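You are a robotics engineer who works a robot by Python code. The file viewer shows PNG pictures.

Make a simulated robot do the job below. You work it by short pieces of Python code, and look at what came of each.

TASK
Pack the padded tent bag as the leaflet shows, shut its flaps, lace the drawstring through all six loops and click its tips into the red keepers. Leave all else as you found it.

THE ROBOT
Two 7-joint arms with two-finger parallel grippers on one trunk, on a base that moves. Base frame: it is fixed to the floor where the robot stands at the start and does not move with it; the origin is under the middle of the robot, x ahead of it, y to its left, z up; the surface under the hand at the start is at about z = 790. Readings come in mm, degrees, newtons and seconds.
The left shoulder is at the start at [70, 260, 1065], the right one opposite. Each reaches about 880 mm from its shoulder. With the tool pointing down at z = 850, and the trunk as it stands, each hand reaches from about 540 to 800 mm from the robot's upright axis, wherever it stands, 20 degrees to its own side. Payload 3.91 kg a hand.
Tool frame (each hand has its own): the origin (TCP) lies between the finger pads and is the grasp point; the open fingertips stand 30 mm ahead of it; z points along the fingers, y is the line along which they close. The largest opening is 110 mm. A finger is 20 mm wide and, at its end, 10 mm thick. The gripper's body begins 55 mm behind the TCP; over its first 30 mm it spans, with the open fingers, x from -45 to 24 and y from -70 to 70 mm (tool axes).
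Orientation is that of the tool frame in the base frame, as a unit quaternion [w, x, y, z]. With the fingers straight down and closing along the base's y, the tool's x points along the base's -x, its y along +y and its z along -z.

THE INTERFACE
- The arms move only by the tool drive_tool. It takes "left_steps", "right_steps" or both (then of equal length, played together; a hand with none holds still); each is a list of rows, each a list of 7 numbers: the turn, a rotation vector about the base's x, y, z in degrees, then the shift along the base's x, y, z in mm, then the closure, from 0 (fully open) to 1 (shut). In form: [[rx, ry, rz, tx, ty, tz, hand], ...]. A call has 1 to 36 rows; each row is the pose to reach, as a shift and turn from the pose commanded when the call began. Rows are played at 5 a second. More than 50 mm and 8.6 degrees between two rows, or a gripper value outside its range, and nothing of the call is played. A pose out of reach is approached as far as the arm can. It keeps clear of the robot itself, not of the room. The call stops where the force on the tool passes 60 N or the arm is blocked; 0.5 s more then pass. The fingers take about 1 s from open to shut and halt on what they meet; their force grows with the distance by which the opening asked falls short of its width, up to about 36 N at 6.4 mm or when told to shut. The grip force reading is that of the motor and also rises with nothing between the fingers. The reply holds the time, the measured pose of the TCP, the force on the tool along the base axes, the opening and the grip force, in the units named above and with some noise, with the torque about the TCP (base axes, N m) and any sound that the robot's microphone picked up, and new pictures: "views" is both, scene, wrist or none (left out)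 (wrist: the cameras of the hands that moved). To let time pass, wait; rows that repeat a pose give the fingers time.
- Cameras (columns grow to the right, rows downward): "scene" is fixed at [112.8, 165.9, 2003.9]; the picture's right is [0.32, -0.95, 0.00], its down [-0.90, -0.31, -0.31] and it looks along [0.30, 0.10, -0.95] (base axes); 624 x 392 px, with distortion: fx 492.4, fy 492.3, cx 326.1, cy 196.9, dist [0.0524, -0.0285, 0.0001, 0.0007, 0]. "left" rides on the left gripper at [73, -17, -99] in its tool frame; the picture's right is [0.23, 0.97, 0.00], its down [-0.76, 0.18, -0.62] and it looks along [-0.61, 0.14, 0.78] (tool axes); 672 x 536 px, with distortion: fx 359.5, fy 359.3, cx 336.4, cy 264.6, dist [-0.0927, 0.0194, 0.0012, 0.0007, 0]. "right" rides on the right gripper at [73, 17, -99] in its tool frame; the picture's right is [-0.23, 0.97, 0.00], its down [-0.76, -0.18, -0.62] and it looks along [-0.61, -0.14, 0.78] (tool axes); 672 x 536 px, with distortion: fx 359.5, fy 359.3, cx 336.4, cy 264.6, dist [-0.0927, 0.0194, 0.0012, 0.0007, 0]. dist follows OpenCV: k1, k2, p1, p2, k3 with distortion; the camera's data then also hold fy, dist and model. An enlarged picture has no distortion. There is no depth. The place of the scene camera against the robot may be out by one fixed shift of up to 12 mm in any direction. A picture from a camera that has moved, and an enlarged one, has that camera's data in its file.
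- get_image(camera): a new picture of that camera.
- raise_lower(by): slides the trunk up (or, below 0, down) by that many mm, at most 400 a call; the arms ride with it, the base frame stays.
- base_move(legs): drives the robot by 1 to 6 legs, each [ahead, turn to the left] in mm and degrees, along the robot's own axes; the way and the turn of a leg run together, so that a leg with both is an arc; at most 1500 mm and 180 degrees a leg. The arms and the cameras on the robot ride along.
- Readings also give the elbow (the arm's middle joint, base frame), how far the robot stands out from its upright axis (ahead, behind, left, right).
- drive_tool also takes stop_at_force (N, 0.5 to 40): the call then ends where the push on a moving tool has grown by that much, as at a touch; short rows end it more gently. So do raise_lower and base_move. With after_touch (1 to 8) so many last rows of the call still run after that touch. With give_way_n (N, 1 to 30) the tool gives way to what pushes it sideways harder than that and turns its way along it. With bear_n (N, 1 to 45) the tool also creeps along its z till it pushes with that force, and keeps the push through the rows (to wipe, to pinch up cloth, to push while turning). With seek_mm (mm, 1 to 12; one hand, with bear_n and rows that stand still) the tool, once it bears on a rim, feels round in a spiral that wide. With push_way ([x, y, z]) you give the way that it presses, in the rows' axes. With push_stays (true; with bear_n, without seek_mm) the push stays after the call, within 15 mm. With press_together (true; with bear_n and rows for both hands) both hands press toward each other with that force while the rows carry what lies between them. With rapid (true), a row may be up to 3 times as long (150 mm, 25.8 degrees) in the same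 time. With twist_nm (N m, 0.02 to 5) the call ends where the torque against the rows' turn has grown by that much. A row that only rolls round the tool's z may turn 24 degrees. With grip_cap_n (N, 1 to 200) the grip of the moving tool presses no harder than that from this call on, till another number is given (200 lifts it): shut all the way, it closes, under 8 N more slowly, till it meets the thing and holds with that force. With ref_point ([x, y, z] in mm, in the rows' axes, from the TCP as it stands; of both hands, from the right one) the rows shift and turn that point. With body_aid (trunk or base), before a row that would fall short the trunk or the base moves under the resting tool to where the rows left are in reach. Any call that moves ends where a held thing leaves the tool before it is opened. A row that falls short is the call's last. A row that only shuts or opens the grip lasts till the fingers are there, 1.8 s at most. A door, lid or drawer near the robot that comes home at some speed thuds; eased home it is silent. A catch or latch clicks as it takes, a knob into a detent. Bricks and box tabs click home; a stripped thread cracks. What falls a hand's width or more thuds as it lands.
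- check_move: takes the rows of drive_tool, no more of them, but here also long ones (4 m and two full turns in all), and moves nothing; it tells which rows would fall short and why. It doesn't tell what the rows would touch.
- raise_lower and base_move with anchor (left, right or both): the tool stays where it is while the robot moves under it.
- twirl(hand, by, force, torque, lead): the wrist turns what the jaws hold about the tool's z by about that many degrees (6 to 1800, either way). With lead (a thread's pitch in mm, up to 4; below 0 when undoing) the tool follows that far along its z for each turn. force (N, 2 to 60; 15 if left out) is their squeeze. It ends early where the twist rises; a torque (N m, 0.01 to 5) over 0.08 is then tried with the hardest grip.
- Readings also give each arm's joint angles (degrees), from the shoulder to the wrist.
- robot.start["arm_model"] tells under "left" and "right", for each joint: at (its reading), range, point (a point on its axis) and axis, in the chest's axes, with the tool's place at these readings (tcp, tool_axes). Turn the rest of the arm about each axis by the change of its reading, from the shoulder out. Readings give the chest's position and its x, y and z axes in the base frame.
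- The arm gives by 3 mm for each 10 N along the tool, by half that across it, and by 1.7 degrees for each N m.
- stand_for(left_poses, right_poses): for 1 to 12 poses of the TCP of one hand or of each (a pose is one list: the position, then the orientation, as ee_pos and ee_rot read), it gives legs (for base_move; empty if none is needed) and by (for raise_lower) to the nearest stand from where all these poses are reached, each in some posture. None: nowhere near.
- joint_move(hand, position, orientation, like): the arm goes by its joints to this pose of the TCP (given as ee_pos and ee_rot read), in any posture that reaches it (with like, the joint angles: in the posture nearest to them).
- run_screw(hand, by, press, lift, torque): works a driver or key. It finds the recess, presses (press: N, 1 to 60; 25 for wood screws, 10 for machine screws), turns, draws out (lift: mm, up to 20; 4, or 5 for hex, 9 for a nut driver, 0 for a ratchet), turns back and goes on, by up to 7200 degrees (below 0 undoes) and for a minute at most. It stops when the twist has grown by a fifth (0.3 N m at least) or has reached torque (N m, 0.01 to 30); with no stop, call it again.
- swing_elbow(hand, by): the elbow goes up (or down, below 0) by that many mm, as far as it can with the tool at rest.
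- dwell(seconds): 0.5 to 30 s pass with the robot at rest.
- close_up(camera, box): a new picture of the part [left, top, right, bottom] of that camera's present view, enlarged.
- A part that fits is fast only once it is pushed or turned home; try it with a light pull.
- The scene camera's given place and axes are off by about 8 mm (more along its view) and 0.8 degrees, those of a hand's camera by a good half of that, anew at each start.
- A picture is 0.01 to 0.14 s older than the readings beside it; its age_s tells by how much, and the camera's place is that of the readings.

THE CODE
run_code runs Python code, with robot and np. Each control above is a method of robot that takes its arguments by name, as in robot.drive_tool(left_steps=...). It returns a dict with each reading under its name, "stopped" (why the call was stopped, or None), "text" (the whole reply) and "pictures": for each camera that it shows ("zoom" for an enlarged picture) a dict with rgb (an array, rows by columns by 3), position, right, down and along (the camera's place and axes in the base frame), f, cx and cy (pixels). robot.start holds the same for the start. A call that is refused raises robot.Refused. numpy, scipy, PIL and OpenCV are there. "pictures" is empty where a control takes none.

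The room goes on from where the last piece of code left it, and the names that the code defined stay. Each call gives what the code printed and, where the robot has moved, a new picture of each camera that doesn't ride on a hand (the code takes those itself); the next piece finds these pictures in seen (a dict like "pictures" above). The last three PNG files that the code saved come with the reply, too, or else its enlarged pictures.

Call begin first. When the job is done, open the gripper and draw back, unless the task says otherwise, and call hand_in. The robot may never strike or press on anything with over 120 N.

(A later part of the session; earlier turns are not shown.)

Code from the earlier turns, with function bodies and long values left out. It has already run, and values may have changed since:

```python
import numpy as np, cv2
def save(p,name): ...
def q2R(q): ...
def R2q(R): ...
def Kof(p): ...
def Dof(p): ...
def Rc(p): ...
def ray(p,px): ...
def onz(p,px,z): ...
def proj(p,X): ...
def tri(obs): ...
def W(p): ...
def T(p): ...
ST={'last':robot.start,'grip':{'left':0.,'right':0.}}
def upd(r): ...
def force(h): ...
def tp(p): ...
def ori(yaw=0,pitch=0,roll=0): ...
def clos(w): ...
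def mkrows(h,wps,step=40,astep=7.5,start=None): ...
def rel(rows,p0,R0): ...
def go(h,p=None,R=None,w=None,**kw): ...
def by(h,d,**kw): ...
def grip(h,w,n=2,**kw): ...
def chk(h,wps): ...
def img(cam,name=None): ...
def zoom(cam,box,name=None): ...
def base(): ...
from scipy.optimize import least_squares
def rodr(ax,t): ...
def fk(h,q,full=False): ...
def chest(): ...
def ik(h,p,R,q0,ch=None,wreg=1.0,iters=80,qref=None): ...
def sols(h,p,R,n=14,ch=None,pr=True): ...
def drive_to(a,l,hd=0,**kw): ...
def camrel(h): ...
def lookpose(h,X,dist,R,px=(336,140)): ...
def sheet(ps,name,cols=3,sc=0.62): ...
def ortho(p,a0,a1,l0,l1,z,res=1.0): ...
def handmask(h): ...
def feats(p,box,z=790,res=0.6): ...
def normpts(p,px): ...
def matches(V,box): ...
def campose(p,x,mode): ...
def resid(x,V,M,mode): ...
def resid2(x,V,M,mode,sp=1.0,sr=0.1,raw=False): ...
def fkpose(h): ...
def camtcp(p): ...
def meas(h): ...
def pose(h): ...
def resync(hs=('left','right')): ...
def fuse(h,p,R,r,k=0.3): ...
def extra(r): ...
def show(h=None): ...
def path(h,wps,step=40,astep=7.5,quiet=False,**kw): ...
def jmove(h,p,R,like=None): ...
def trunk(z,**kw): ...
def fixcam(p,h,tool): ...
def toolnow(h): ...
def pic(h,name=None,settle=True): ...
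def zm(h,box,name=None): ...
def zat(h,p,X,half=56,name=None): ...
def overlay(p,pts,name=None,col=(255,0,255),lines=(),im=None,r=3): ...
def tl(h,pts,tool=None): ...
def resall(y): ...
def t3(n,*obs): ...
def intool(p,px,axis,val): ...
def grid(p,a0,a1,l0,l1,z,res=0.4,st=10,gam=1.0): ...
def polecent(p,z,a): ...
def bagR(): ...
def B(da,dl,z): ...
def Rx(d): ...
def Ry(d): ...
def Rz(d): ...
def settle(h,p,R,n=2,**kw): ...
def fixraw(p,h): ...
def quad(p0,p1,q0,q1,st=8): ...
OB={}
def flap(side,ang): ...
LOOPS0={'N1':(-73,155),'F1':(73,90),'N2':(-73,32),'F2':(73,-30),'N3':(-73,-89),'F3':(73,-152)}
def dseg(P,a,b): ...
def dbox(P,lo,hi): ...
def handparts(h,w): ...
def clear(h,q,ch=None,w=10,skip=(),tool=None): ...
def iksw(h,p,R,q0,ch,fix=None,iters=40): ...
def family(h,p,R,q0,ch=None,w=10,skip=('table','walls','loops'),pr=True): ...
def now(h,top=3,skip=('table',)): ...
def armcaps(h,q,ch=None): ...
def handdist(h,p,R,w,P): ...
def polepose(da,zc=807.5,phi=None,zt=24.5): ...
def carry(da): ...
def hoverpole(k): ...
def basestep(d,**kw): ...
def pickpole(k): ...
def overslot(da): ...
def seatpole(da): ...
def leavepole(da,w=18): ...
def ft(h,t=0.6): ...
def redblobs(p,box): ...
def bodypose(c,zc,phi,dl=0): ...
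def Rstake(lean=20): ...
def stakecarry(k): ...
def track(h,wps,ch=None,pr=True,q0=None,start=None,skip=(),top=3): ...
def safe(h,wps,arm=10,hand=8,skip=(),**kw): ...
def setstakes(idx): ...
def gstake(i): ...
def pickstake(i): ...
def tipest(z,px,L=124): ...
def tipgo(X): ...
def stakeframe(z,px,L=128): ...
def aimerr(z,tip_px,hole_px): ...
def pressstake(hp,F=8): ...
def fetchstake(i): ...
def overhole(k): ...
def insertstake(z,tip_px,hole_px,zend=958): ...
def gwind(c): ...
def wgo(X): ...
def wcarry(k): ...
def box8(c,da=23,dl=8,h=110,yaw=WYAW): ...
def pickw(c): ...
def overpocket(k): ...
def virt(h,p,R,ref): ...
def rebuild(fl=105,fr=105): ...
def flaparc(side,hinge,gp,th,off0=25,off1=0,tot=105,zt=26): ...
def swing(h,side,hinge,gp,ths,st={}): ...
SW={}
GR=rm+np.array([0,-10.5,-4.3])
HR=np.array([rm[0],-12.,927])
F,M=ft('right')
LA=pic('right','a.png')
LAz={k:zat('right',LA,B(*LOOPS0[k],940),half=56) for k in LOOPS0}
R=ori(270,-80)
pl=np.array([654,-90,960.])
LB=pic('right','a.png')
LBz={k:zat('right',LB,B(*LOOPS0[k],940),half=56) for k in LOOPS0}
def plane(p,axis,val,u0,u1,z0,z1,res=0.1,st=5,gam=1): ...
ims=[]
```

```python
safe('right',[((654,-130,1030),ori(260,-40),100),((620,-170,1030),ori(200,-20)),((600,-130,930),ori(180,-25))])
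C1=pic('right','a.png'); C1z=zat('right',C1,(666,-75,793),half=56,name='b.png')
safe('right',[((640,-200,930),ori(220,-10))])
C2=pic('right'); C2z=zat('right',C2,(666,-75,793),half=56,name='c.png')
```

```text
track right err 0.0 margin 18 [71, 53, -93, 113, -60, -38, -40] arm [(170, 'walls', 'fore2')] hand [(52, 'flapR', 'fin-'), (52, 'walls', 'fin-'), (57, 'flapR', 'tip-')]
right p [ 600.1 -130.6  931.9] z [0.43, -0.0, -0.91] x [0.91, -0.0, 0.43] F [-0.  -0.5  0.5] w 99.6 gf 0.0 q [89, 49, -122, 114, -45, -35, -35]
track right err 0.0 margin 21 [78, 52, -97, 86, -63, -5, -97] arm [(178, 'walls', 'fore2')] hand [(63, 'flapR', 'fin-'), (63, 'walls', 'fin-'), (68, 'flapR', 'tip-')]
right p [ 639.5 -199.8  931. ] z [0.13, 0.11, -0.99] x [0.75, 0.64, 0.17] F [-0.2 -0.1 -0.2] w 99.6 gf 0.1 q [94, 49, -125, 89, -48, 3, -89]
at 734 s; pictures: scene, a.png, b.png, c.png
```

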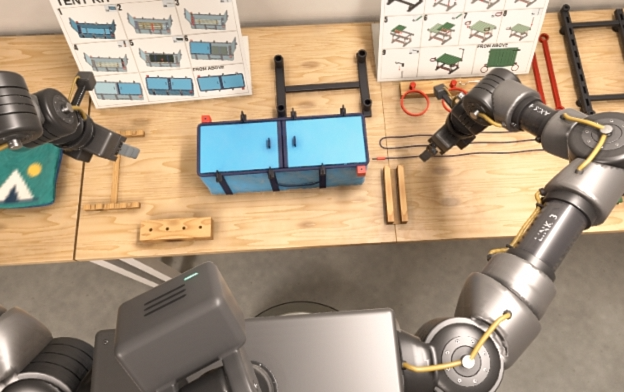

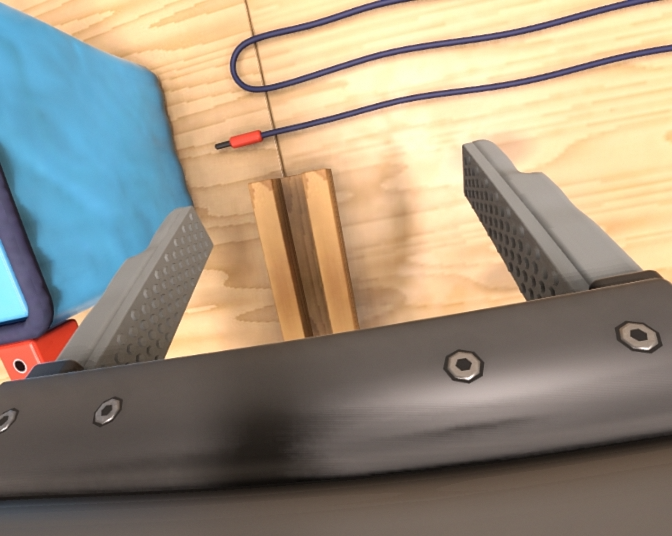

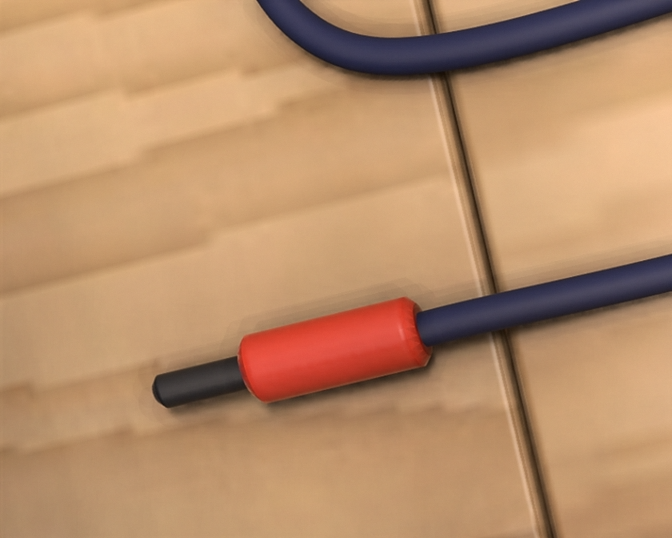

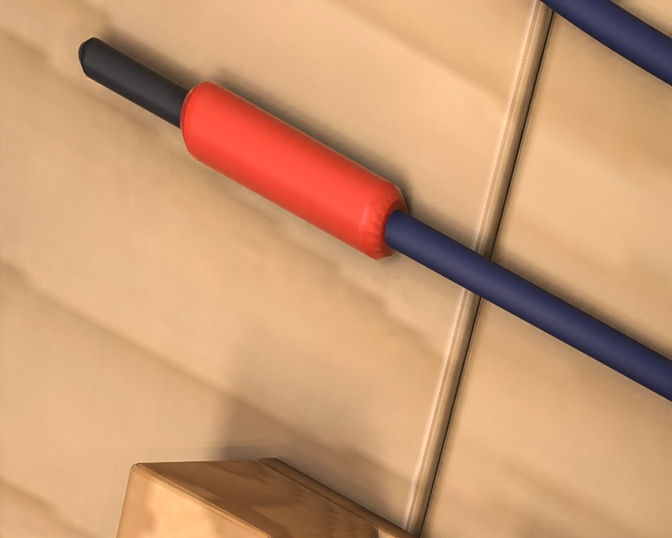

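```python
pa=t3('pin end',(C1z,(152,392)),(C2z,(80,52))); pb=t3('sleeve front',(C1z,(243,371)),(C2z,(186,113))); pc=t3('sleeve rear',(C1z,(422,329)),(C2z,(394,227)))
print(np.linalg.norm(pa-pb),np.linalg.norm(pb-pc))
sheet([grid(C1z,650,690,-105,-45,793.5,0.08,5)],'a.png',cols=1,sc=1)
safe('right',[((560,-200,1100),ori(200,-15))],quiet=True)
safe('right',[((640,-310,1120),ori(180,-25))])
C3=pic('right','b.png')
sheet([grid(C3,630,800,-600,-20,791.5,0.45,20)],'c.png',cols=1,sc=1)
```

```text
pin end [658.6 -49.3 794.4] [0.3, 0.3]
sleeve front [658.4 -60.9 794.8] [0.1, 0.1]
sleeve rear [658.2 -82.9 793.1] [0.2, 0.2]
11.648574671200794 22.051945637234446
track right err 0.0 margin 10 [110, 66, -108, 121, -74, -1, -56] arm [(244, 'walls', 'fore2')] hand [(116, 'winders', 'tip-'), (130, 'flapR', 'fin-'), (130, 'flapR', 'tip-')]
track right err 0.0 margin 10 [106, 70, -101, 99, -71, -6, -61] arm [(374, 'walls', 'fore2')] hand [(206, 'walls', 'tip-'), (208, 'flapR', 'tip-'), (222, 'walls', 'fin-')]
right p [ 639.1 -309.4 1119.7] z [0.42, -0.0, -0.91] x [0.91, -0.0, 0.42] F [ 0.5 -0.6  0.4] w 99.6 gf 0.1 q [117, 68, -118, 100, -65, -4, -59]
at 738 s; pictures: scene, a.png, b.png, c.png
```

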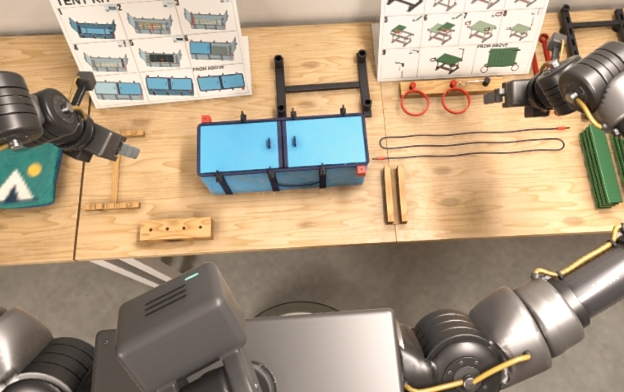

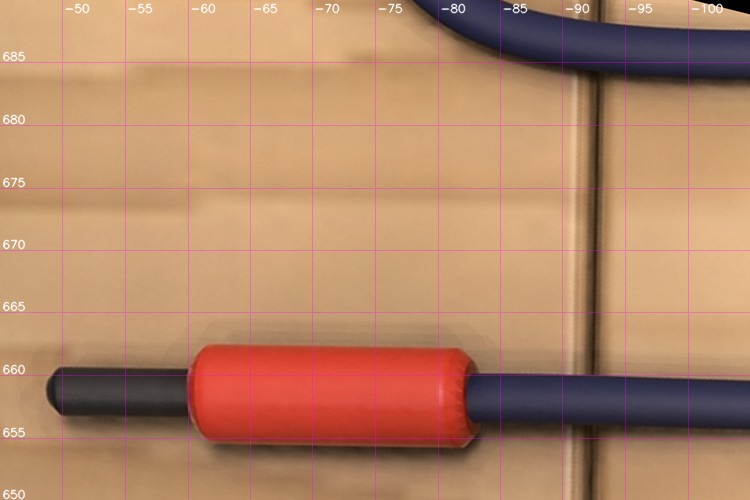

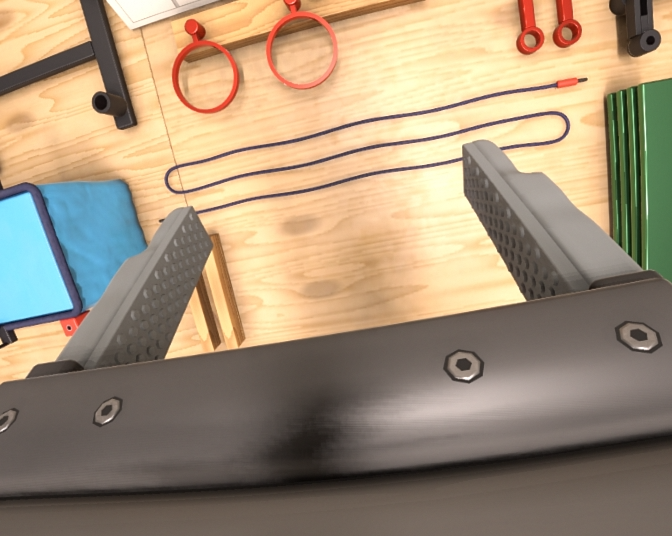

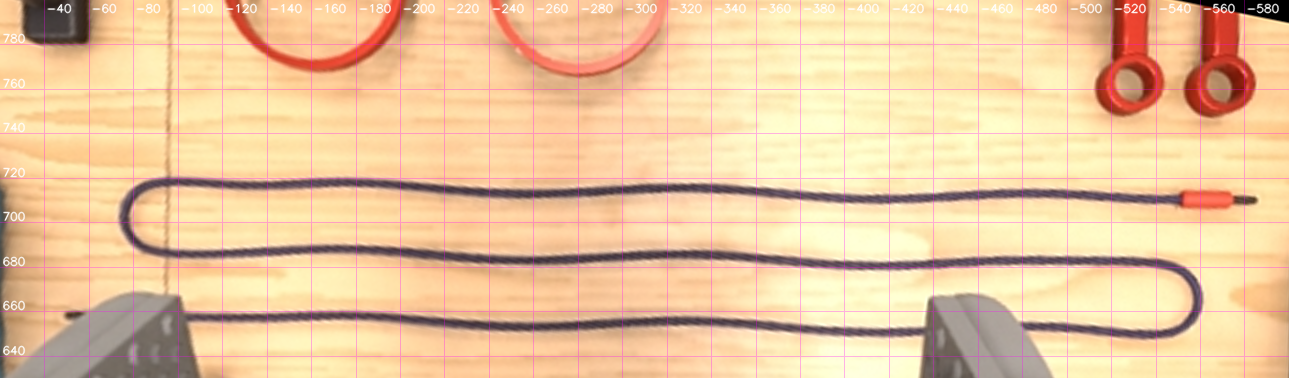

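```python
OB['loops']=np.vstack([quad(B(da-12,dl,925),B(da+12,dl,925),B(da-12,dl,955),B(da+12,dl,955),4) for da,dl in LOOPS0.values()])
CT=np.array([-10.,0,30])
def Rh(h,lam,rho=0):
    "lam: lean away from the other hand; rho>0: wrist toward the robot"
    return Ry(-rho)@(Rx(lam)@ori(90) if h=='right' else Rx(-lam)@ori(270))
def cornerpose(h,F,lam,rho=0,d=3.0,yaw=0):
    "pose whose inner fingertip corner lies d under the point F of the tip's axis"
    R=Rz(yaw)@Rh(h,lam,rho); n=np.array([-np.sin(np.radians(lam)),0,-np.cos(np.radians(lam))])
    return np.array(F,float)-R@(CT+d*n),R
def handpts(h,p,R,w,st=5):
    P=[]
    for k,(lo,hi) in handparts(h,w).items():
        g=np.stack(np.meshgrid(*[np.linspace(lo[i],hi[i],int((hi[i]-lo[i])/st)+2) for i in range(3)]),-1).reshape(-1,3)
        P.append(g[np.any((g==np.array(lo))|(g==np.array(hi)),axis=1)])
    return np.vstack(P)@R.T+p
def hh(pl,Rl,wl,pr,Rr_,wr):
    d=handdist('left',pl,Rl,wl,handpts('right',pr,Rr_,wr)); return sorted((round(float(v),1),k) for k,v in d.items())
for lam,rl,rr in ((25,0,0),(28,0,0),(22,12,-12),(20,20,0)):
    a=cornerpose('left',(600,183,1050),lam,rl); b=cornerpose('right',(600,177,1050),lam,rr); print(lam,rl,rr,hh(*a,8,*b,8)[:6])
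basestep(45); show()
a=cornerpose('left',(600,230,1050),25); b=cornerpose('right',(600,130,1050),25)
track('left',[((580,450,1120),ori(200,-15),20),(a[0]+[0,60,20],a[1]),(a[0],a[1],8)]); track('right',[((600,-100,1100),ori(130,-15),20),(b[0]+[0,-60,20],b[1]),(b[0],b[1],8)])
```

```text
25 0 0 [(6.0, 'tip+'), (6.0, 'tip-'), (14.4, 'back'), (24.0, 'fin+'), (24.0, 'fin-'), (34.6, 'body')]
28 0 0 [(6.0, 'tip+'), (6.0, 'tip-'), (24.0, 'back'), (25.5, 'fin+'), (25.5, 'fin-'), (43.7, 'body')]
22 12 -12 [(6.1, 'back'), (6.3, 'tip-'), (6.4, 'tip+'), (20.4, 'fin-'), (22.2, 'fin+'), (24.3, 'body')]
20 20 0 [(-1.0, 'back'), (6.2, 'tip+'), (6.2, 'tip-'), (18.1, 'body'), (19.5, 'fin-'), (21.0, 'fin+')]
base [130.6 202.9] 0.20000000000000284 chest [ 132.5  202.3 1310.9] [-822.0, 118.0] [595.0, 284.0, 593.0, 676.0]
left p [ 622.6  480.3 1151.2] z [0.22, -0.13, -0.97] x [0.84, -0.48, 0.26] F [0.2 0.3 0.1] w 60.0 gf 0.0 q [122, 47, -116, 123, -66, 7, -44]
right p [ 683.2 -309.7 1120.9] z [0.42, -0.01, -0.91] x [0.91, 0.0, 0.42] F [-0.4  0.1  0. ] w 99.6 gf 0.1 q [117, 68, -118, 100, -65, -4, -59]
track left err 0.0 margin 10 [95, 25, -98, 113, -58, 3, 89] arm [(237, 'loops', 'fore2')] hand [(91, 'loops', 'tip-'), (92, 'loops', 'tip+'), (108, 'walls', 'tip+')]
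track right err 0.0 margin 8 [95, 32, -98, 116, -59, 4, 85] arm [(244, 'loops', 'fore2')] hand [(86, 'loops', 'tip+'), (87, 'loops', 'tip-'), (106, 'loops', 'fin+')]
at 741 s; pictures: scene
```

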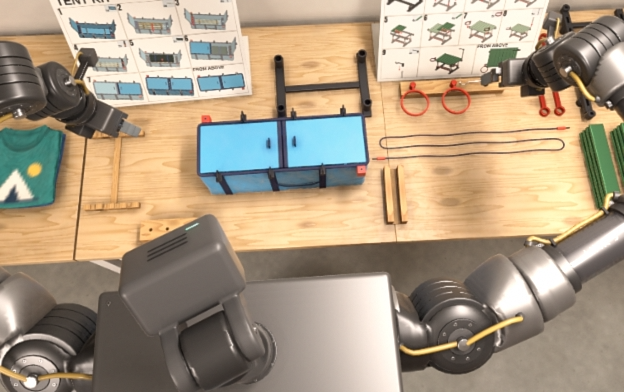

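```python
path('left',[((580,450,1120),ori(200,-15),20),(a[0]+[0,60,20],a[1]),(a[0],a[1],8)])
path('right',[((600,-100,1100),ori(130,-15),20),(b[0]+[0,-60,20],b[1]),(b[0],b[1],8)])
def chk2(tl_,tr_):
    kw={}
    for h,t in (('left',tl_),('right',tr_)):
        p0,R0=pose(h); kw[h+'_steps']=rel([(t[0],t[1],ST['grip'][h])],p0,R0)
    r=robot.check_move(**kw); return r['text']
for lam in (25,30,35):
    for gap in (40,20,12,6,3):
        print(lam,gap,chk2(cornerpose('left',(600,180+gap/2,1050),lam),cornerpose('right',(600,180-gap/2,1050),lam)))
```

```text
left p [ 601.5  250.4 1069.3] z [-0.0, -0.42, -0.91] x [0.0, 0.91, -0.42] F [-0.2 -0.   0.1] w 7.7 gf 0.1 q [100, 24, -105, 114, -52, 4, 91]
right p [ 601.3  108.5 1068.8] z [-0.0, 0.42, -0.91] x [0.0, -0.91, -0.42] F [ 0.6 -0.   0.4] w 7.2 gf 0.0 q [101, 30, -108, 116, -50, 5, 87]
25 40 every row is in reach
25 20 every row is in reach
25 12 every row is in reach
25 6 every row is in reach
25 3 every row is in reach
30 40 every row is in reach
30 20 every row is in reach
30 12 every row is in reach
30 6 every row is in reach
30 3 every row is in reach
35 40 every row is in reach
35 20 every row is in reach
35 12 every row is in reach
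35 6 every row is in reach
35 3 every row is in reach
at 751 s; pictures: scene
```

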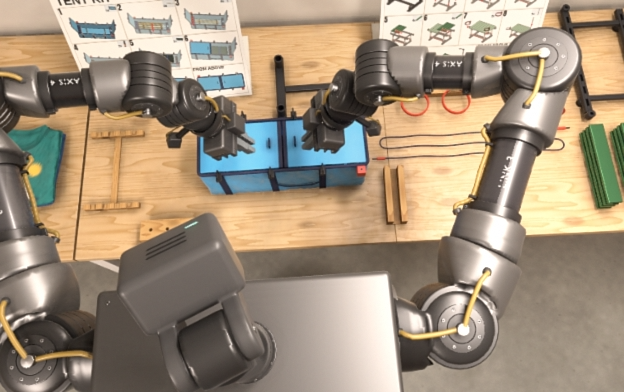

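```python
go('right',*cornerpose('right',(600,177,1050),25),quiet=True); go('right',*cornerpose('right',(600,177,1050),25))
go('left',*cornerpose('left',(600,205,1050),25),24,quiet=True)
r=go('left',*cornerpose('left',(600,183,1050),25),step=4,stop_at_force=3)
def fingerpts(h):
    w=ST['last'][h+'_width']/2+0.75; return tl(h,[(sx*9.8,sy*w,30) for sy in (-1,1) for sx in (-1,1)])
ims=[]
for h in ('left','right'):
    p=pic(h); z=zat(h,p,(600,180,1050),half=70); im=overlay(z,fingerpts('left')); ims.append(overlay(z,fingerpts('right'),col=(0,255,0),im=im))
sheet(ims,'a.png',cols=2,sc=1)
zoom('scene',[230,80,340,170],'b.png'); show()
```

```text
right p [ 600.3  156.  1069.5] z [0.0, 0.42, -0.91] x [0.0, -0.91, -0.42] F [-0.3  0.5  0.3] w 7.2 gf 0.0 q [100, 23, -106, 113, -50, 4, 91]
left p [ 600.4  202.7 1068.9] z [-0.0, -0.42, -0.91] x [-0.0, 0.91, -0.42] F [ 0.1 -1.1  0.9] w 23.8 gf 0.0 q [98, 17, -104, 110, -52, 3, 94]
left p [ 600.5  202.6 1068.9] z [-0.0, -0.42, -0.91] x [-0.0, 0.91, -0.42] F [-0.3 -0.4 -0.3] w 23.8 gf 0.1 q [98, 17, -104, 110, -52, 3, 94]
right p [ 600.4  155.6 1068.6] z [0.0, 0.43, -0.9] x [0.0, -0.9, -0.43] F [-0.1 -0.5  0.1] w 7.2 gf 0.0 q [100, 23, -106, 113, -50, 4, 91]
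at 756 s; pictures: scene, a.png, b.png
```

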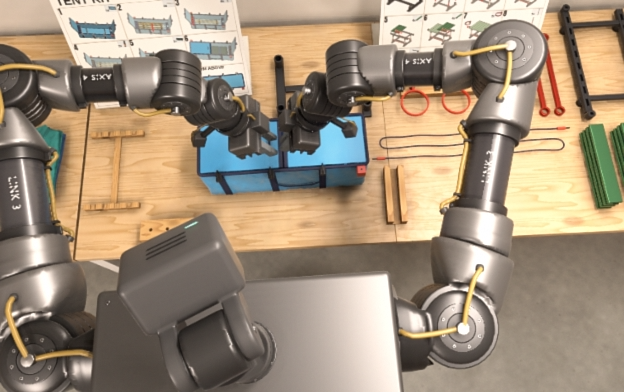

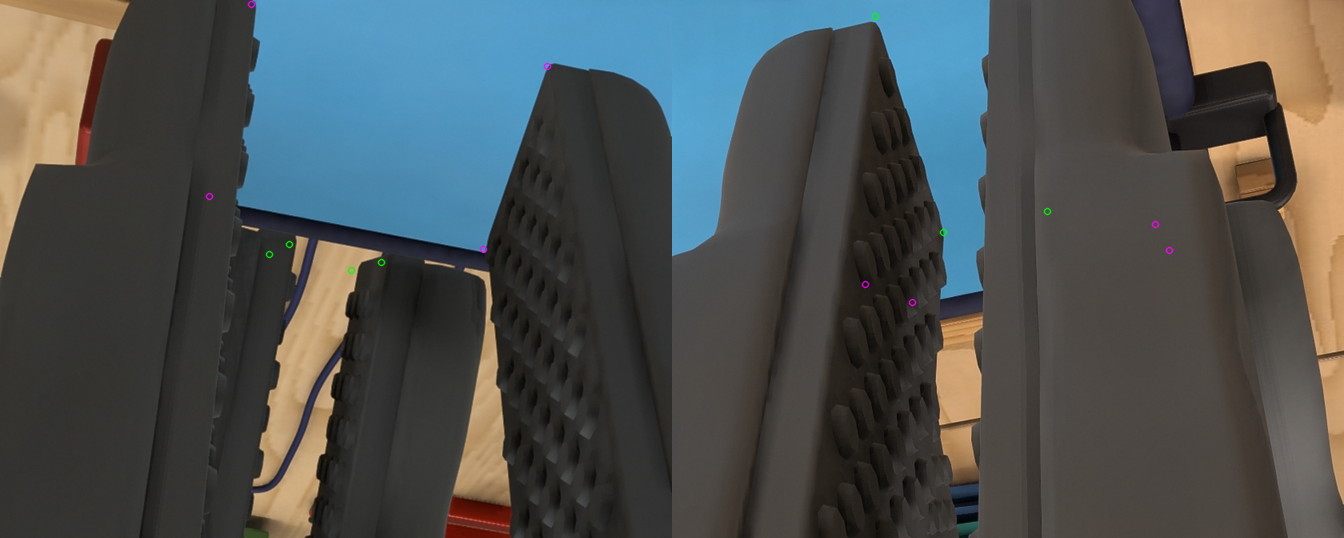

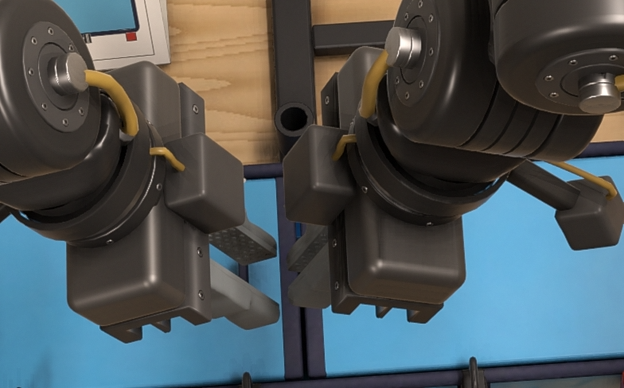

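```python
go('left',*cornerpose('left',(600,330,1080),25),40,quiet=True)
TA=np.array([658.2,-82.9,793.5])   # rear end of the sleeve
pk,Rk=cornerpose('right',TA+[0,8.5,0],0,d=3)
safe('right',[cornerpose('right',(610,40,1080),20),((650,-100,1040),Rk,24),(pk+[0,0,80],Rk,24),(pk+[0,0,30],Rk,24)])
p=pic('right'); z=zat('right',p,TA,half=110,name='a.png')
sheet([grid(z,640,680,-110,-45,793.5,0.1,5)],'b.png',cols=1,sc=1)
```

```text
track right err 0.0 margin 13 [75, 34, -105, 83, -65, -10, 49] arm [(81, 'walls', 'fore2')] hand [(7, 'winders', 'tip+'), (27, 'flapR', 'back'), (27, 'walls', 'back')]
Traceback (most recent call last):
  File "code141", line 5, in <module>
    safe('right',[cornerpose('right',(610,40,1080),20),((650,-100,1040),Rk,24),(pk+[0,0,80],Rk,24),(pk+[0,0,30],Rk,24)])
    ~~~~^^^^^^^^^^^^^^^^^^^^^^^^^^^^^^^^^^^^^^^^^^^^^^^^^^^^^^^^^^^^^^^^^^^^^^^^^^^^^^^^^^^^^^^^^^^^^^^^^^^^^^^^^^^^^^^^
  File "code75", line 13, in safe
    t=track(h,wps,skip=skip); assert t['err']<3 and t['arm']>=arm and t['hand']>=hand,'not clear'
                                     ^^^^^^^^^^^^^^^^^^^^^^^^^^^^^^^^^^^^^^^^^^^^^^^^
AssertionError: not clear
at 757 s; pictures: scene
```

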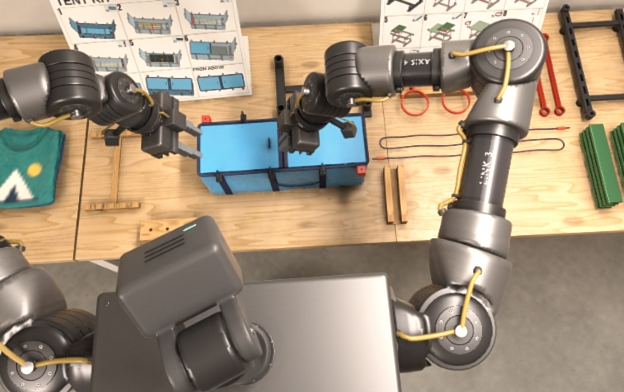

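```python
print(onz(C1,(250,182),816.5),onz(C1,(331,170),816.5))
safe('right',[cornerpose('right',(610,40,1080),20),((650,-100,1040),Rk,17),(pk+[0,0,80],Rk,17),(pk+[0,0,30],Rk,17)])
p=pic('right'); z=zat('right',p,TA,half=110,name='a.png')
sheet([grid(z,625,680,-110,-45,793.5,0.1,5)],'b.png',cols=1,sc=1)
```

```text
[629.1 -74.5 816.5] [ 624.8 -125.6  816.5]
track right err 0.0 margin 13 [75, 34, -105, 83, -65, -10, 49] arm [(81, 'walls', 'fore2')] hand [(10, 'winders', 'tip+'), (27, 'flapR', 'back'), (27, 'walls', 'back')]
right p [658.4 -83.8 851. ] z [0.0, 0.0, -1.0] x [-0.0, -1.0, -0.0] F [ 0.8 -0.3  0.6] w 17.5 gf 0.1 q [83, 30, -123, 85, -53, -3, 56]
at 762 s; pictures: scene, a.png, b.png
```

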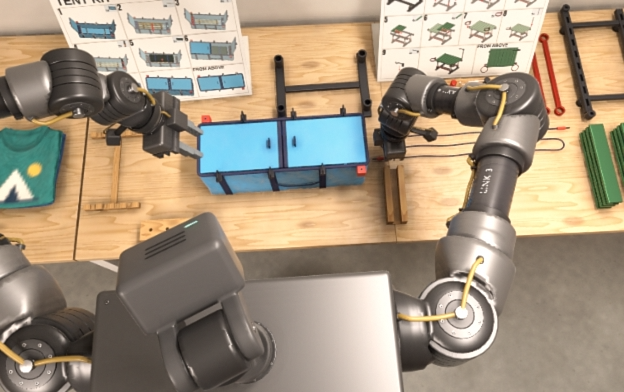

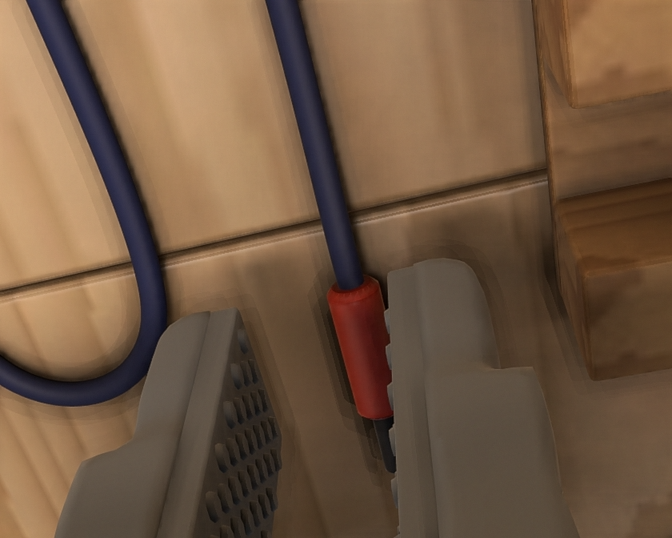

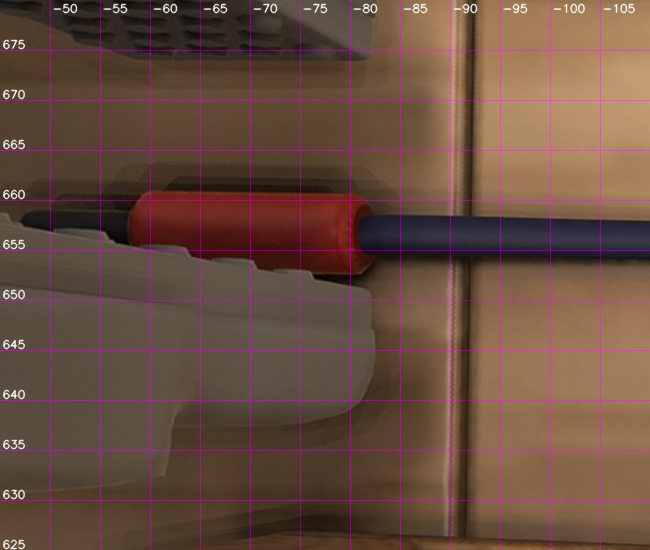

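```python
TA=np.array([656.8,-81.6,793.5]); pk,Rk=cornerpose('right',TA+[0,9,0],0,d=3)
go('right',pk+[0,0,8],Rk,quiet=True)
r=go('right',pk+[0,0,-4],Rk,step=1.5,stop_at_force=3); F,M=ft('right'); print(F,meas('right')[0])
by('right',(0,0,0.8),quiet=True); F,M=ft('right'); print(F,meas('right')[0])
grip('right',0,n=5)
by('right',(0,0,25),step=5)
p=pic('right'); z=zat('right',p,tl('right',[(0,0,27)])[0],half=70,name='a.png')
```

```text
>> stopped in row 8 (right hand): the force on the tool changed by as much as was asked; the commanded pose now lies on the row's line, as far along as the tool got
STOPPED stopped in row 8 (right hand): the force on the tool changed by as much as was asked; the commanded pose now lies on the row's line, as far along as the tool got
right p [656.8 -83.1 820.1] z [0.0, 0.0, -1.0] x [-0.0, -1.0, -0.0] F [-0.2 -0.8 -0.5] w 17.5 gf 0.0 q [79, 29, -123, 81, -51, -4, 54]
[-0.5 -0.9  0. ] [656.8 -83.1 820.1]
[ 0.9 -0.1  0.6] [658.  -83.3 820.1]
right w 6.5 gf 36.1 F [ 0.2  0.  -0.3]
right p [657.2 -84.2 846.5] z [0.0, 0.0, -1.0] x [-0.0, -1.0, -0.0] F [-0.6 -0.5 -0.4] w 6.5 gf 36.5 q [82, 30, -122, 85, -54, -4, 55]
at 770 s; pictures: scene, a.png
```

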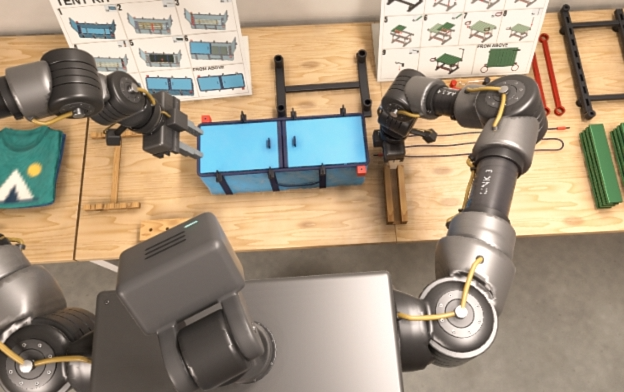

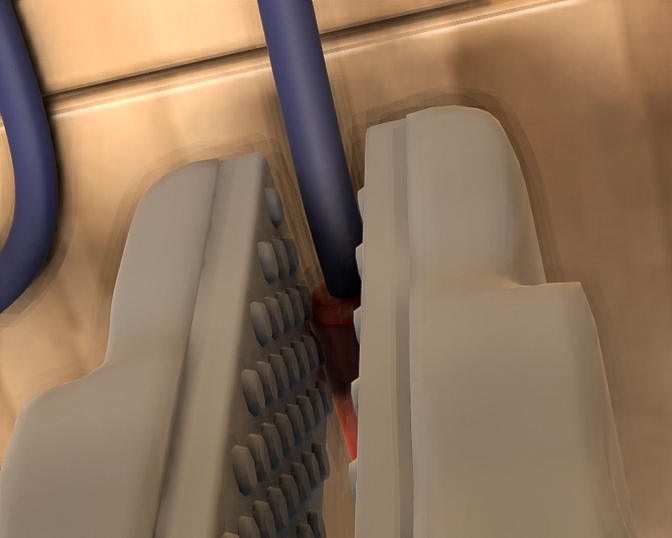

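```python
TIP={'h':'right','S':np.array([-1.,0,26.5]),'t':np.array([-1.,0,0])}
def tipw(tool=None):
    p,R=toolnow(TIP['h']) if tool is None else tool; return p+R@TIP['S'],R@TIP['t']
def holdpose(S,R): return np.array(S,float)-R@TIP['S'],R
Rr25=Rh('right',25)
safe('right',[((655,-90,960),Rk),((640,-60,1040),Rh('right',12)),holdpose((610,120,1030),Rr25)],step=20,astep=4)
S,t=tipw(); print(S,t,force('right'))
def tipmodel(S,t,n=16):
    u=np.cross(t,[0.3,0.5,0.8]); u/=np.linalg.norm(u); v=np.cross(t,u); a=np.linspace(0,2*np.pi,n,endpoint=False); C=np.outer(np.cos(a),u)+np.outer(np.sin(a),v)
    sl=np.vstack([S+t*s+C*r for s,r in ((0,3),(1.1,4),(21.2,4),(22.3,3))]); pin=np.vstack([S+t*s+C*r for s,r in ((22,2),(32.5,2),(33.7,0.8))]); return sl,pin
def drawtip(z,S,t,im=None,col=(0,255,0)):
    im=z['rgb'].copy() if im is None else im
    for P in tipmodel(S,t):
        cv2.polylines(im,[cv2.convexHull(np.round(proj(z,P)).astype(np.int32))],True,col,1,cv2.LINE_AA)
    return im
def viewposes(h,C):
    sg=1 if h=='left' else -1
    Ra=Rz(sg*55)@Rh(h,30); pa=lookpose(h,C,200,Ra,(336,170))
    Rb_=Rh(h,25); pb=cornerpose(h,C+[0,sg*45,8],25)[0]
    return (pa,Ra,60),(pb,Rb_,60)
va,vb=viewposes('left',S+t*16); print(va[0],hh(va[0],va[1],60,*pose('right'),8)[:2])
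safe('left',[va]); p=pic('left'); Za=zat('left',p,S+t*16,half=56)
safe('left',[vb]); p=pic('left'); Zb=zat('left',p,S+t*16,half=56)
sheet([drawtip(z,S,t) for z in (Za,Zb)],'a.png',cols=2,sc=1)
```

```text
track right err 0.0 margin 15 [92, 31, -98, 113, -58, 3, 82] arm [(97, 'walls', 'fore2')] hand [(27, 'flapR', 'back'), (27, 'walls', 'back'), (27, 'winders', 'tip+')]
right p [ 608.8  107.6 1054.2] z [0.0, 0.42, -0.91] x [0.0, -0.91, -0.42] F [-0.1 -0.2 -0.8] w 6.5 gf 35.9 q [94, 31, -104, 113, -54, 3, 82]
[ 609.7  119.9 1030.2] [-0.   0.9  0.4] [-0.1 -0.2 -0.8]
[ 570.1  160.4 1106.3] [(12.1, 'fin-'), (16.4, 'tip-')]
track left err 21.4 margin 0 [103, 0, -101, 122, -72, -24, 172] arm [(268, 'loops', 'fore2')] hand [(115, 'loops', 'tip-'), (119, 'loops', 'tip+'), (136, 'loops', 'fin-')]
Traceback (most recent call last):
  File "code144", line 23, in <module>
    safe('left',[va]); p=pic('left'); Za=zat('left',p,S+t*16,half=56)
    ~~~~^^^^^^^^^^^^^
  File "code75", line 13, in safe
    t=track(h,wps,skip=skip); assert t['err']<3 and t['arm']>=arm and t['hand']>=hand,'not clear'
                                     ^^^^^^^^^^^^^^^^^^^^^^^^^^^^^^^^^^^^^^^^^^^^^^^^
AssertionError: not clear
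at 774 s; pictures: scene
```

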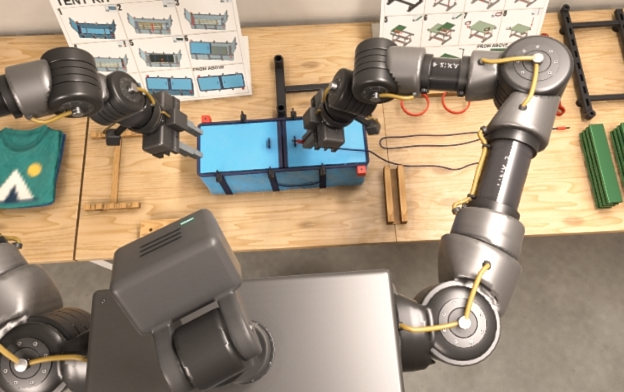

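```python
def viewposes(h,C):
    sg=1 if h=='left' else -1
    Ra=Rz(sg*22)@Rh(h,32); pa=lookpose(h,C,215,Ra,(336+sg*150,150))
    Rb_=Rh(h,25); pb=cornerpose(h,C+[0,sg*45,8],25)[0]
    return (pa,Ra,10),(pb,Rb_,60)
def other(h): return 'left' if h=='right' else 'right'
def hhpath(h,wps):
    o=other(h); P=handpts(o,*pose(o),ST['last'][o+'_width'],8); best=(1e9,'')
    for pi,Ri,g in mkrows(h,wps,12,5):
        d=handdist(h,pi,Ri,max(110*(1-g),0),P); k=min(d,key=d.get); best=min(best,(round(float(d[k]),1),k))
    return best
_safe=safe
def safe(h,wps,arm=10,hand=8,skip=(),hhmin=8,**kw):
    b=hhpath(h,wps); 
    if b[0]<25: print('hand-hand',b)
    assert b[0]>=hhmin,'hands too near'
    return _safe(h,wps,arm,hand,skip,**kw)
def twoviews(h,C,quiet=True):
    va,vb=viewposes(h,C)
    safe(h,[va],quiet=quiet); p=pic(h); Za=zat(h,p,C,half=56)
    safe(h,[vb],quiet=quiet); p=pic(h); Zb=zat(h,p,C,half=56)
    return Za,Zb
Za,Zb=twoviews('left',S+t*16); print(Za['position']-S,Zb['position']-S)
sheet([drawtip(z,S,t) for z in (Za,Zb)],'a.png',cols=2,sc=1)
```

```text
hand-hand (14.7, 'tip+')
track left err 0.0 margin 18 [101, 6, -97, 125, -59, -19, 138] arm [(272, 'loops', 'fore2')] hand [(116, 'loops', 'tip+'), (116, 'loops', 'tip-'), (138, 'loops', 'fin+')]
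hand-hand (18.4, 'fin+')
track left err 0.0 margin 22 [92, 17, -98, 106, -57, 1, 89] arm [(238, 'loops', 'fore2')] hand [(80, 'loops', 'tip-'), (92, 'loops', 'tip+'), (101, 'loops', 'fin-')]
[-143.7  109.5  133.2] [-19.6 195.4  87. ]
at 779 s; pictures: scene, a.png
```

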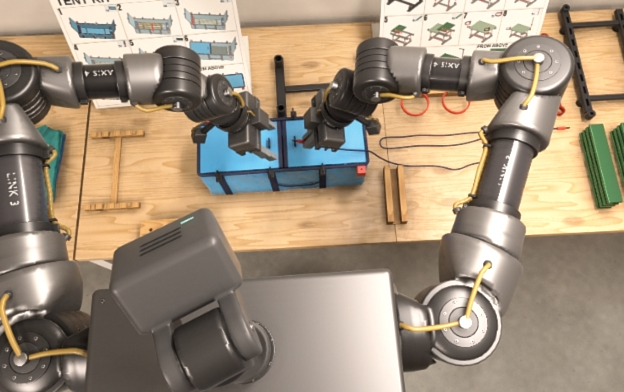

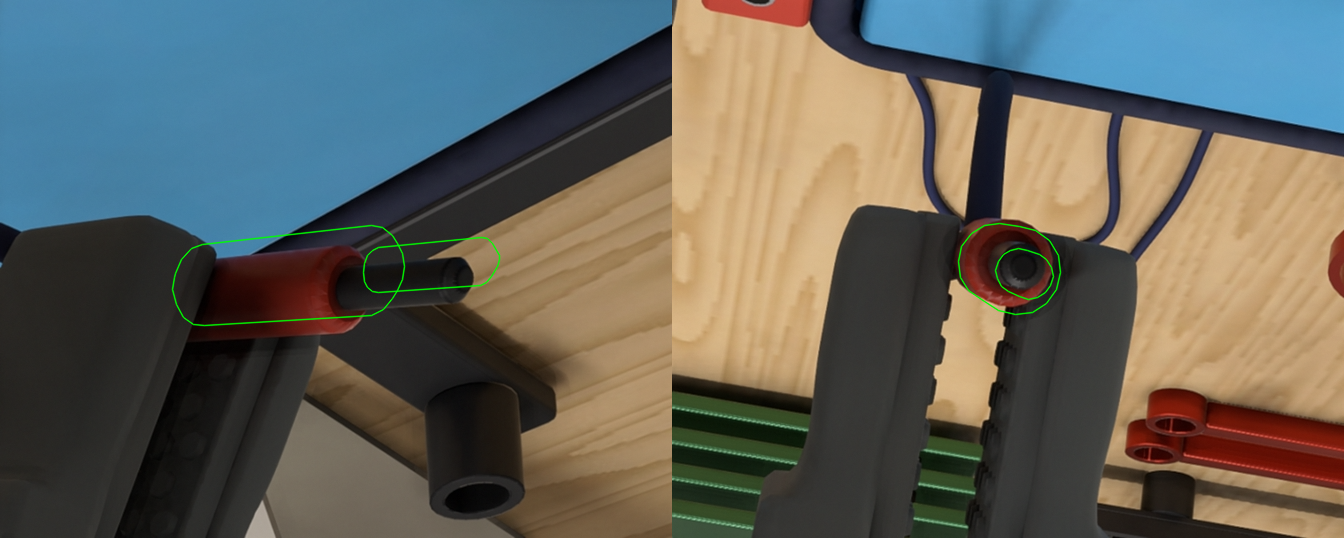

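```python
def redpts(z,S,t):
    im=cv2.GaussianBlur(z['rgb'],(0,0),1.0).astype(float); R_,G_,B_=im[...,0],im[...,1],im[...,2]
    m=((R_>1.85*G_)&(R_>1.7*B_)&(R_>30)).astype(np.uint8)
    roi=np.zeros_like(m); cv2.fillConvexPoly(roi,cv2.convexHull(np.round(proj(z,tipmodel(S,t)[0])).astype(np.int32)),1); roi=cv2.dilate(roi,np.ones((41,41),np.uint8))
    m=cv2.morphologyEx(m,cv2.MORPH_OPEN,np.ones((3,3),np.uint8))
    n,lab=cv2.connectedComponents(m); keep=[i for i in range(1,n) if (roi[lab==i]).mean()>0.45 and (lab==i).sum()>120]
    m=np.isin(lab,keep).astype(np.uint8); m=cv2.morphologyEx(m,cv2.MORPH_CLOSE,np.ones((7,7),np.uint8))
    cs,_=cv2.findContours(m,cv2.RETR_EXTERNAL,cv2.CHAIN_APPROX_NONE)
    if not cs: return np.zeros((0,2)),np.zeros(0,bool)
    P=np.vstack([c[:,0] for c in cs])[::3]; sm=cv2.GaussianBlur(m.astype(float),(0,0),3); gy,gx=np.gradient(sm)
    nrm=-np.c_[gx[P[:,1],P[:,0]],gy[P[:,1],P[:,0]]]; nrm/=np.linalg.norm(nrm,axis=1,keepdims=True)+1e-9
    Q=np.clip(np.round(P+nrm*6).astype(int),0,[m.shape[1]-1,m.shape[0]-1]); c=im[Q[:,1],Q[:,0]]
    bg=(c.max(1)>85)&((c.max(1)-c.min(1))>0.27*c.max(1))&(c[:,1]>0.62*c[:,0])&(c[:,1]>70)
    return P+nrm*0.5,bg
def hullsd(uv,P):
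    H=cv2.convexHull(uv.astype(np.float32),returnPoints=False)[:,0]; A=uv[H]; E=np.roll(A,-1,0)-A; N=np.c_[E[:,1],-E[:,0]]; N/=np.linalg.norm(N,axis=1,keepdims=True)+1e-9
    if ((A.mean(0)-A)*N).sum(1).mean()>0: N=-N
    return ((P[:,None,:]-A[None])*N[None]).sum(2).max(1)
def fittip(Zs,S0,t0,y,picks=(),name='a.png',sp=4,sa=8):
    "y: holder's closing axis; picks: (view index, axial mm, pixel)"
    n=np.cross(y,t0); D=[redpts(z,S0,t0) for z in Zs]
    def st(x):
        t=t0+np.radians(x[3])*n+np.radians(x[4])*y; t/=np.linalg.norm(t); return S0+t0*14+x[0]*t0+x[1]*n+x[2]*y-t*14,t
    def res(x):
        S,t=st(x); out=[x/np.array([sp,sp,1.0,sa,1.0])]
        for k,(z,(P,bg)) in enumerate(zip(Zs,D)):
            sc=z['f']/np.linalg.norm(z['position']-S)
            if len(P):
                sd=hullsd(proj(z,tipmodel(S,t,24)[0]),P)/sc; e=np.where(bg,sd,np.maximum(sd,0)+0.12*np.minimum(sd,0)*(sd>-1.0))/0.25
                out.append(np.sign(e)*np.sqrt(2*(np.sqrt(1+e*e)-1))*np.sqrt(12/len(P)))
            for kk,s,px in picks:
                if kk==k: out.append((proj(z,S+t*s)[0]-px)/sc/0.25)
        return np.concatenate(out)
    s=least_squares(res,np.zeros(5),diff_step=None,x_scale=1.0); S,t=st(s.x)
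    ims=[]
    for z,(P,bg) in zip(Zs,D):
        im=drawtip(z,S,t,cv2.convertScaleAbs(z['rgb'],alpha=1.25))
        for q,b in zip(P[::2],bg[::2]): cv2.circle(im,tuple(np.round(q).astype(int)),1,(255,255,0) if b else (255,0,255),-1)
        u,v=np.round(proj(z,S+t*17)[0]).astype(int); u=int(np.clip(u,230,im.shape[1]-230)); v=int(np.clip(v,150,im.shape[0]-150))
        ims.append(im[v-150:v+150,u-230:u+230])
    if name: sheet(ims,name,cols=2,sc=1)
    print('fit axial %.1f normal %.1f side %.1f pitch %.1f yaw %.1f cost %.1f'%(*s.x,s.cost),[(len(P),int(b.sum())) for P,b in D]); return S,t,s.x
def settip(S,t):
    p,R=toolnow(TIP['h']); TIP['S']=R.T@(S-p); TIP['t']=R.T@t; print('TIP',TIP['h'],TIP['S'],TIP['t'].round(3).tolist())
S1_,t1_,x=fittip([Za,Zb],S,t,pose('right')[1][:,1])
```

```text
fit axial -4.2 normal -0.7 side -1.1 pitch -4.1 yaw -1.8 cost 23.5 [(158, 11), (88, 32)]
at 779 s; pictures: a.png
```

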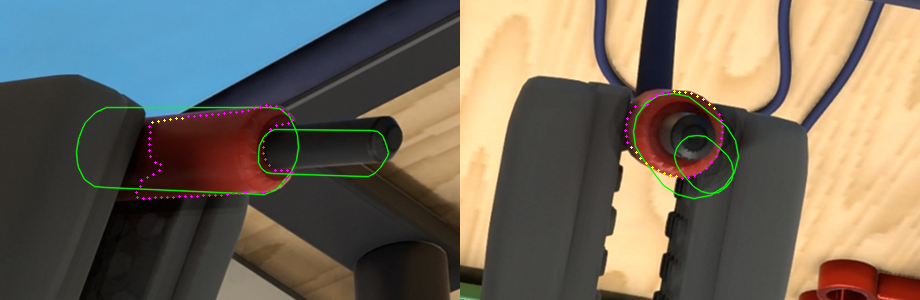

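```python
def picktip(Zs,picks,sa=2.5,name=None):
    "picks: (view, axial mm from the sleeve's rear, pixel)"
    S0,t0=tipw(); y=toolnow(TIP['h'])[1][:,1]; n=np.cross(y,t0)
    def st(x):
        t=t0+np.radians(x[3])*n+np.radians(x[4])*y; t/=np.linalg.norm(t); return S0+t0*14+x[0]*t0+x[1]*n+x[2]*y-t*14,t
    def res(x):
        S,t=st(x); out=[x[:5]/np.array([5,5,1.0,sa,0.7]),x[5:]/0.45]
        for k,s,px in picks:
            z=Zs[k]; sc=z['f']/np.linalg.norm(z['position']-S); out.append(((proj(z,S+t*s)[0]-px)/sc+x[5+2*k:7+2*k])/0.2)
        return np.concatenate(out)
    s=least_squares(res,np.zeros(5+2*len(Zs))); S,t=st(s.x)
    print('axial %.1f normal %.1f side %.1f pitch %.1f yaw %.1f'%tuple(s.x[:5]),'view offs',s.x[5:].round(1),'cost %.1f'%s.cost)
    if name: sheet([drawtip(z,S,t) for z in Zs],name,cols=2,sc=0.7)
    p,R=toolnow(TIP['h']); St=R.T@(S-p); tt=R.T@t; TIP['dy']=(R[:,1]*St[1]); St[1]=0; tt[1]=0; TIP['S']=St; TIP['t']=tt/np.linalg.norm(tt); print('TIP',TIP)
picktip([Za,Zb],[(0,33.5,(466,279)),(0,22.2,(347,289)),(1,33.5,(350,268)),(1,22.2,(339,264))],name='a.png')
```

```text
axial -2.5 normal -1.0 side 0.3 pitch 1.3 yaw -0.6 view offs [-0.2  1.1 -0.2 -1.2] cost 16.3
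TIP {'h': 'right', 'S': array([ 1.5,  0. , 25.2]), 't': array([-1.,  0.,  0.]), 'dy': array([-0.4, -0. , -0. ])}
at 779 s; pictures: a.png
```

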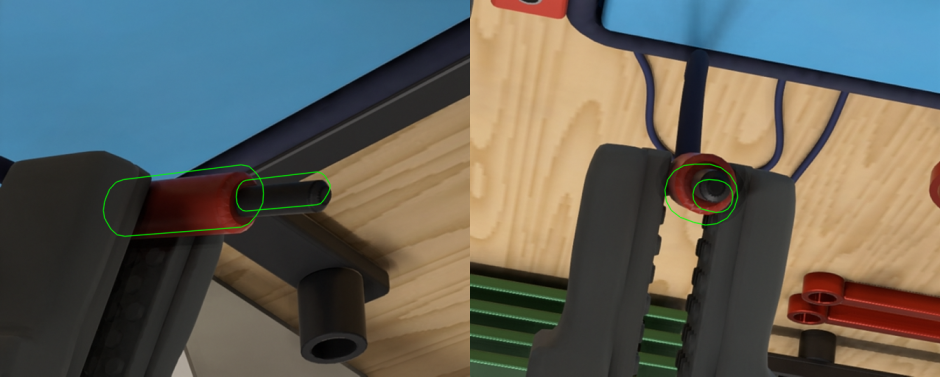

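```python
def drawfing(z,h,im=None,tool=None,w=None):
    w=(ST['last'][h+'_width'] if w is None else w)/2+0.75
    im=z['rgb'].copy() if im is None else im
    for sy in (-1,1):
        P=tl(h,[(-9.8,sy*w,18),(-9.8,sy*w,30),(9.8,sy*w,30),(9.8,sy*w,18),(-9.8,sy*(w+3),30),(-9.8,sy*(w+3),18)],tool)
        overlay(z,P,im=im,lines=[(0,1),(1,2),(2,3),(1,4),(4,5)],r=1)
    return im
S,t=tipw()
sheet([drawfing(z,'right',drawtip(z,S,t,cv2.convertScaleAbs(z['rgb'],alpha=1.6))) for z in (Za,Zb)],'a.png',cols=2,sc=1)
for z in (Za,Zb): print(z['tool'][0],camtcp(z['raw']))
print(meas('left')[0],fkpose('left'),pose('right')[0],meas('right')[0],fkpose('right'))
```

```text
[ 527.7  129.  1123.1] [ 527.8  129.5 1124.8]
[ 609.3  204.5 1063.5] [ 610.3  203.9 1065.6]
[ 609.7  204.5 1063.3] [ 609.7  203.9 1062.8] [ 609.7  107.8 1053.8] [ 610.9  106.9 1053.2] [ 609.3  106.7 1053.5]
at 779 s; pictures: a.png
```

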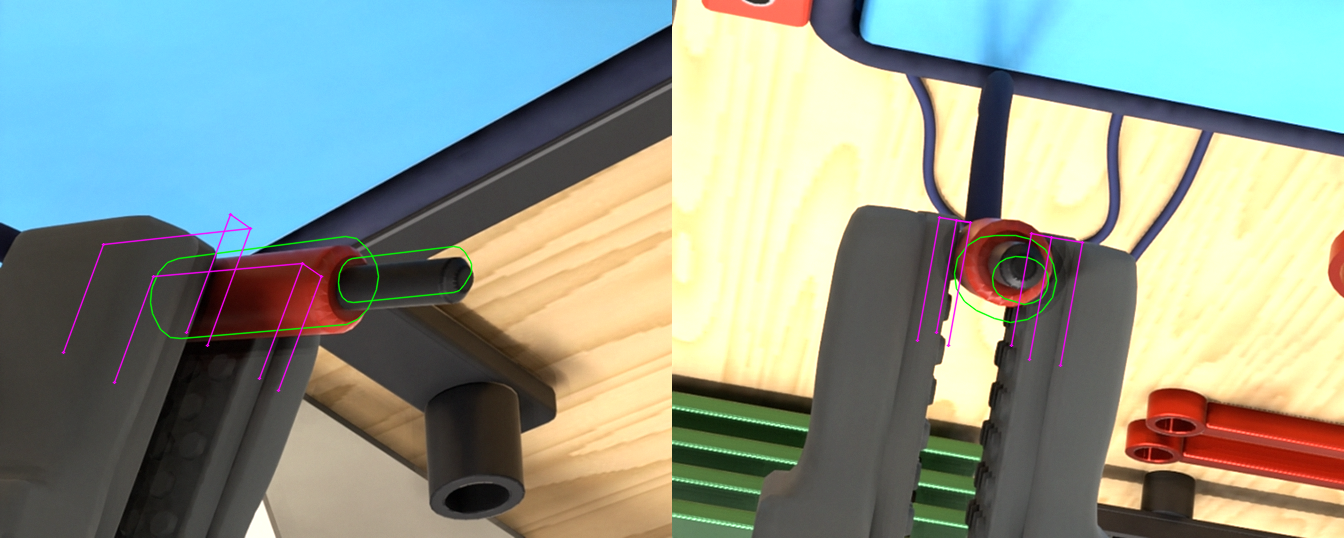

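```python
def corners(h,tool=None):
    "holder's inner leading corners: near (-a) finger first"
    w=ST['last'][h+'_width']/2+0.75; P=tl(h,[(-9.8,-w,30),(-9.8,w,30)],tool); return P[np.argsort(P[:,0])]
def picktip(Zs,picks,refs=(),sa=2.5,name=None):
    "picks: (view, axial mm from the sleeve's rear, pixel); refs: (view, 0 near / 1 far corner, pixel)"
    S0,t0=tipw(); y=toolnow(TIP['h'])[1][:,1]; n=np.cross(y,t0); Cn=corners(TIP['h'])
    def st(x):
        t=t0+np.radians(x[3])*n; t/=np.linalg.norm(t); return S0+t0*14+x[0]*t0+x[1]*n-t*14,t
    def res(x):
        S,t=st(x); out=[x[:5]/np.array([3,3,1.0,sa,0.7]),x[5:]/2.0]
        for k,s,px in picks:
            z=Zs[k]; sc=z['f']/np.linalg.norm(z['position']-S); out.append(((proj(z,S+t*s)[0]-px)/sc+x[5+2*k:7+2*k])/0.25)
        for k,i,px in refs:
            z=Zs[k]; sc=z['f']/np.linalg.norm(z['position']-S); out.append(((proj(z,Cn[i])[0]-px)/sc+x[5+2*k:7+2*k])/0.35)
        return np.concatenate(out)
    s=least_squares(res,np.zeros(5+2*len(Zs))); S,t=st(s.x)
    print('axial %.1f normal %.1f pitch %.1f'%tuple(s.x[[0,1,3]]),'view offs',s.x[5:].round(1),'cost %.1f'%s.cost)
    p,R=toolnow(TIP['h']); TIP['S']=R.T@(S-p); TIP['t']=R.T@t; TIP['S'][1]=0; TIP['t'][1]=0; print('TIP',TIP['S'],TIP['t'].round(3).tolist())
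    z=Zs[-1]; return Rc(z)@np.r_[s.x[-2:],0]
TIP={'h':'right','S':np.array([-1.,0,26.5]),'t':np.array([-1.,0,0])}
off=picktip([Za,Zb],[(0,33.5,(466,279)),(0,22.2,(347,289)),(1,33.5,(350,268)),(1,22.2,(339,264))],[(0,0,(215,250)),(1,0,(290,219)),(1,1,(382,237))]); print(off)
```

```text
axial 0.4 normal 0.1 pitch 0.7 view offs [-3.8  2.6 -0.7 -0.3] cost 10.6
TIP [-1.4  0.  26.5] [-1.0, 0.0, 0.013]
[-0.7 -0.  -0.2]
at 779 s; pictures: none, as the robot has not moved
```

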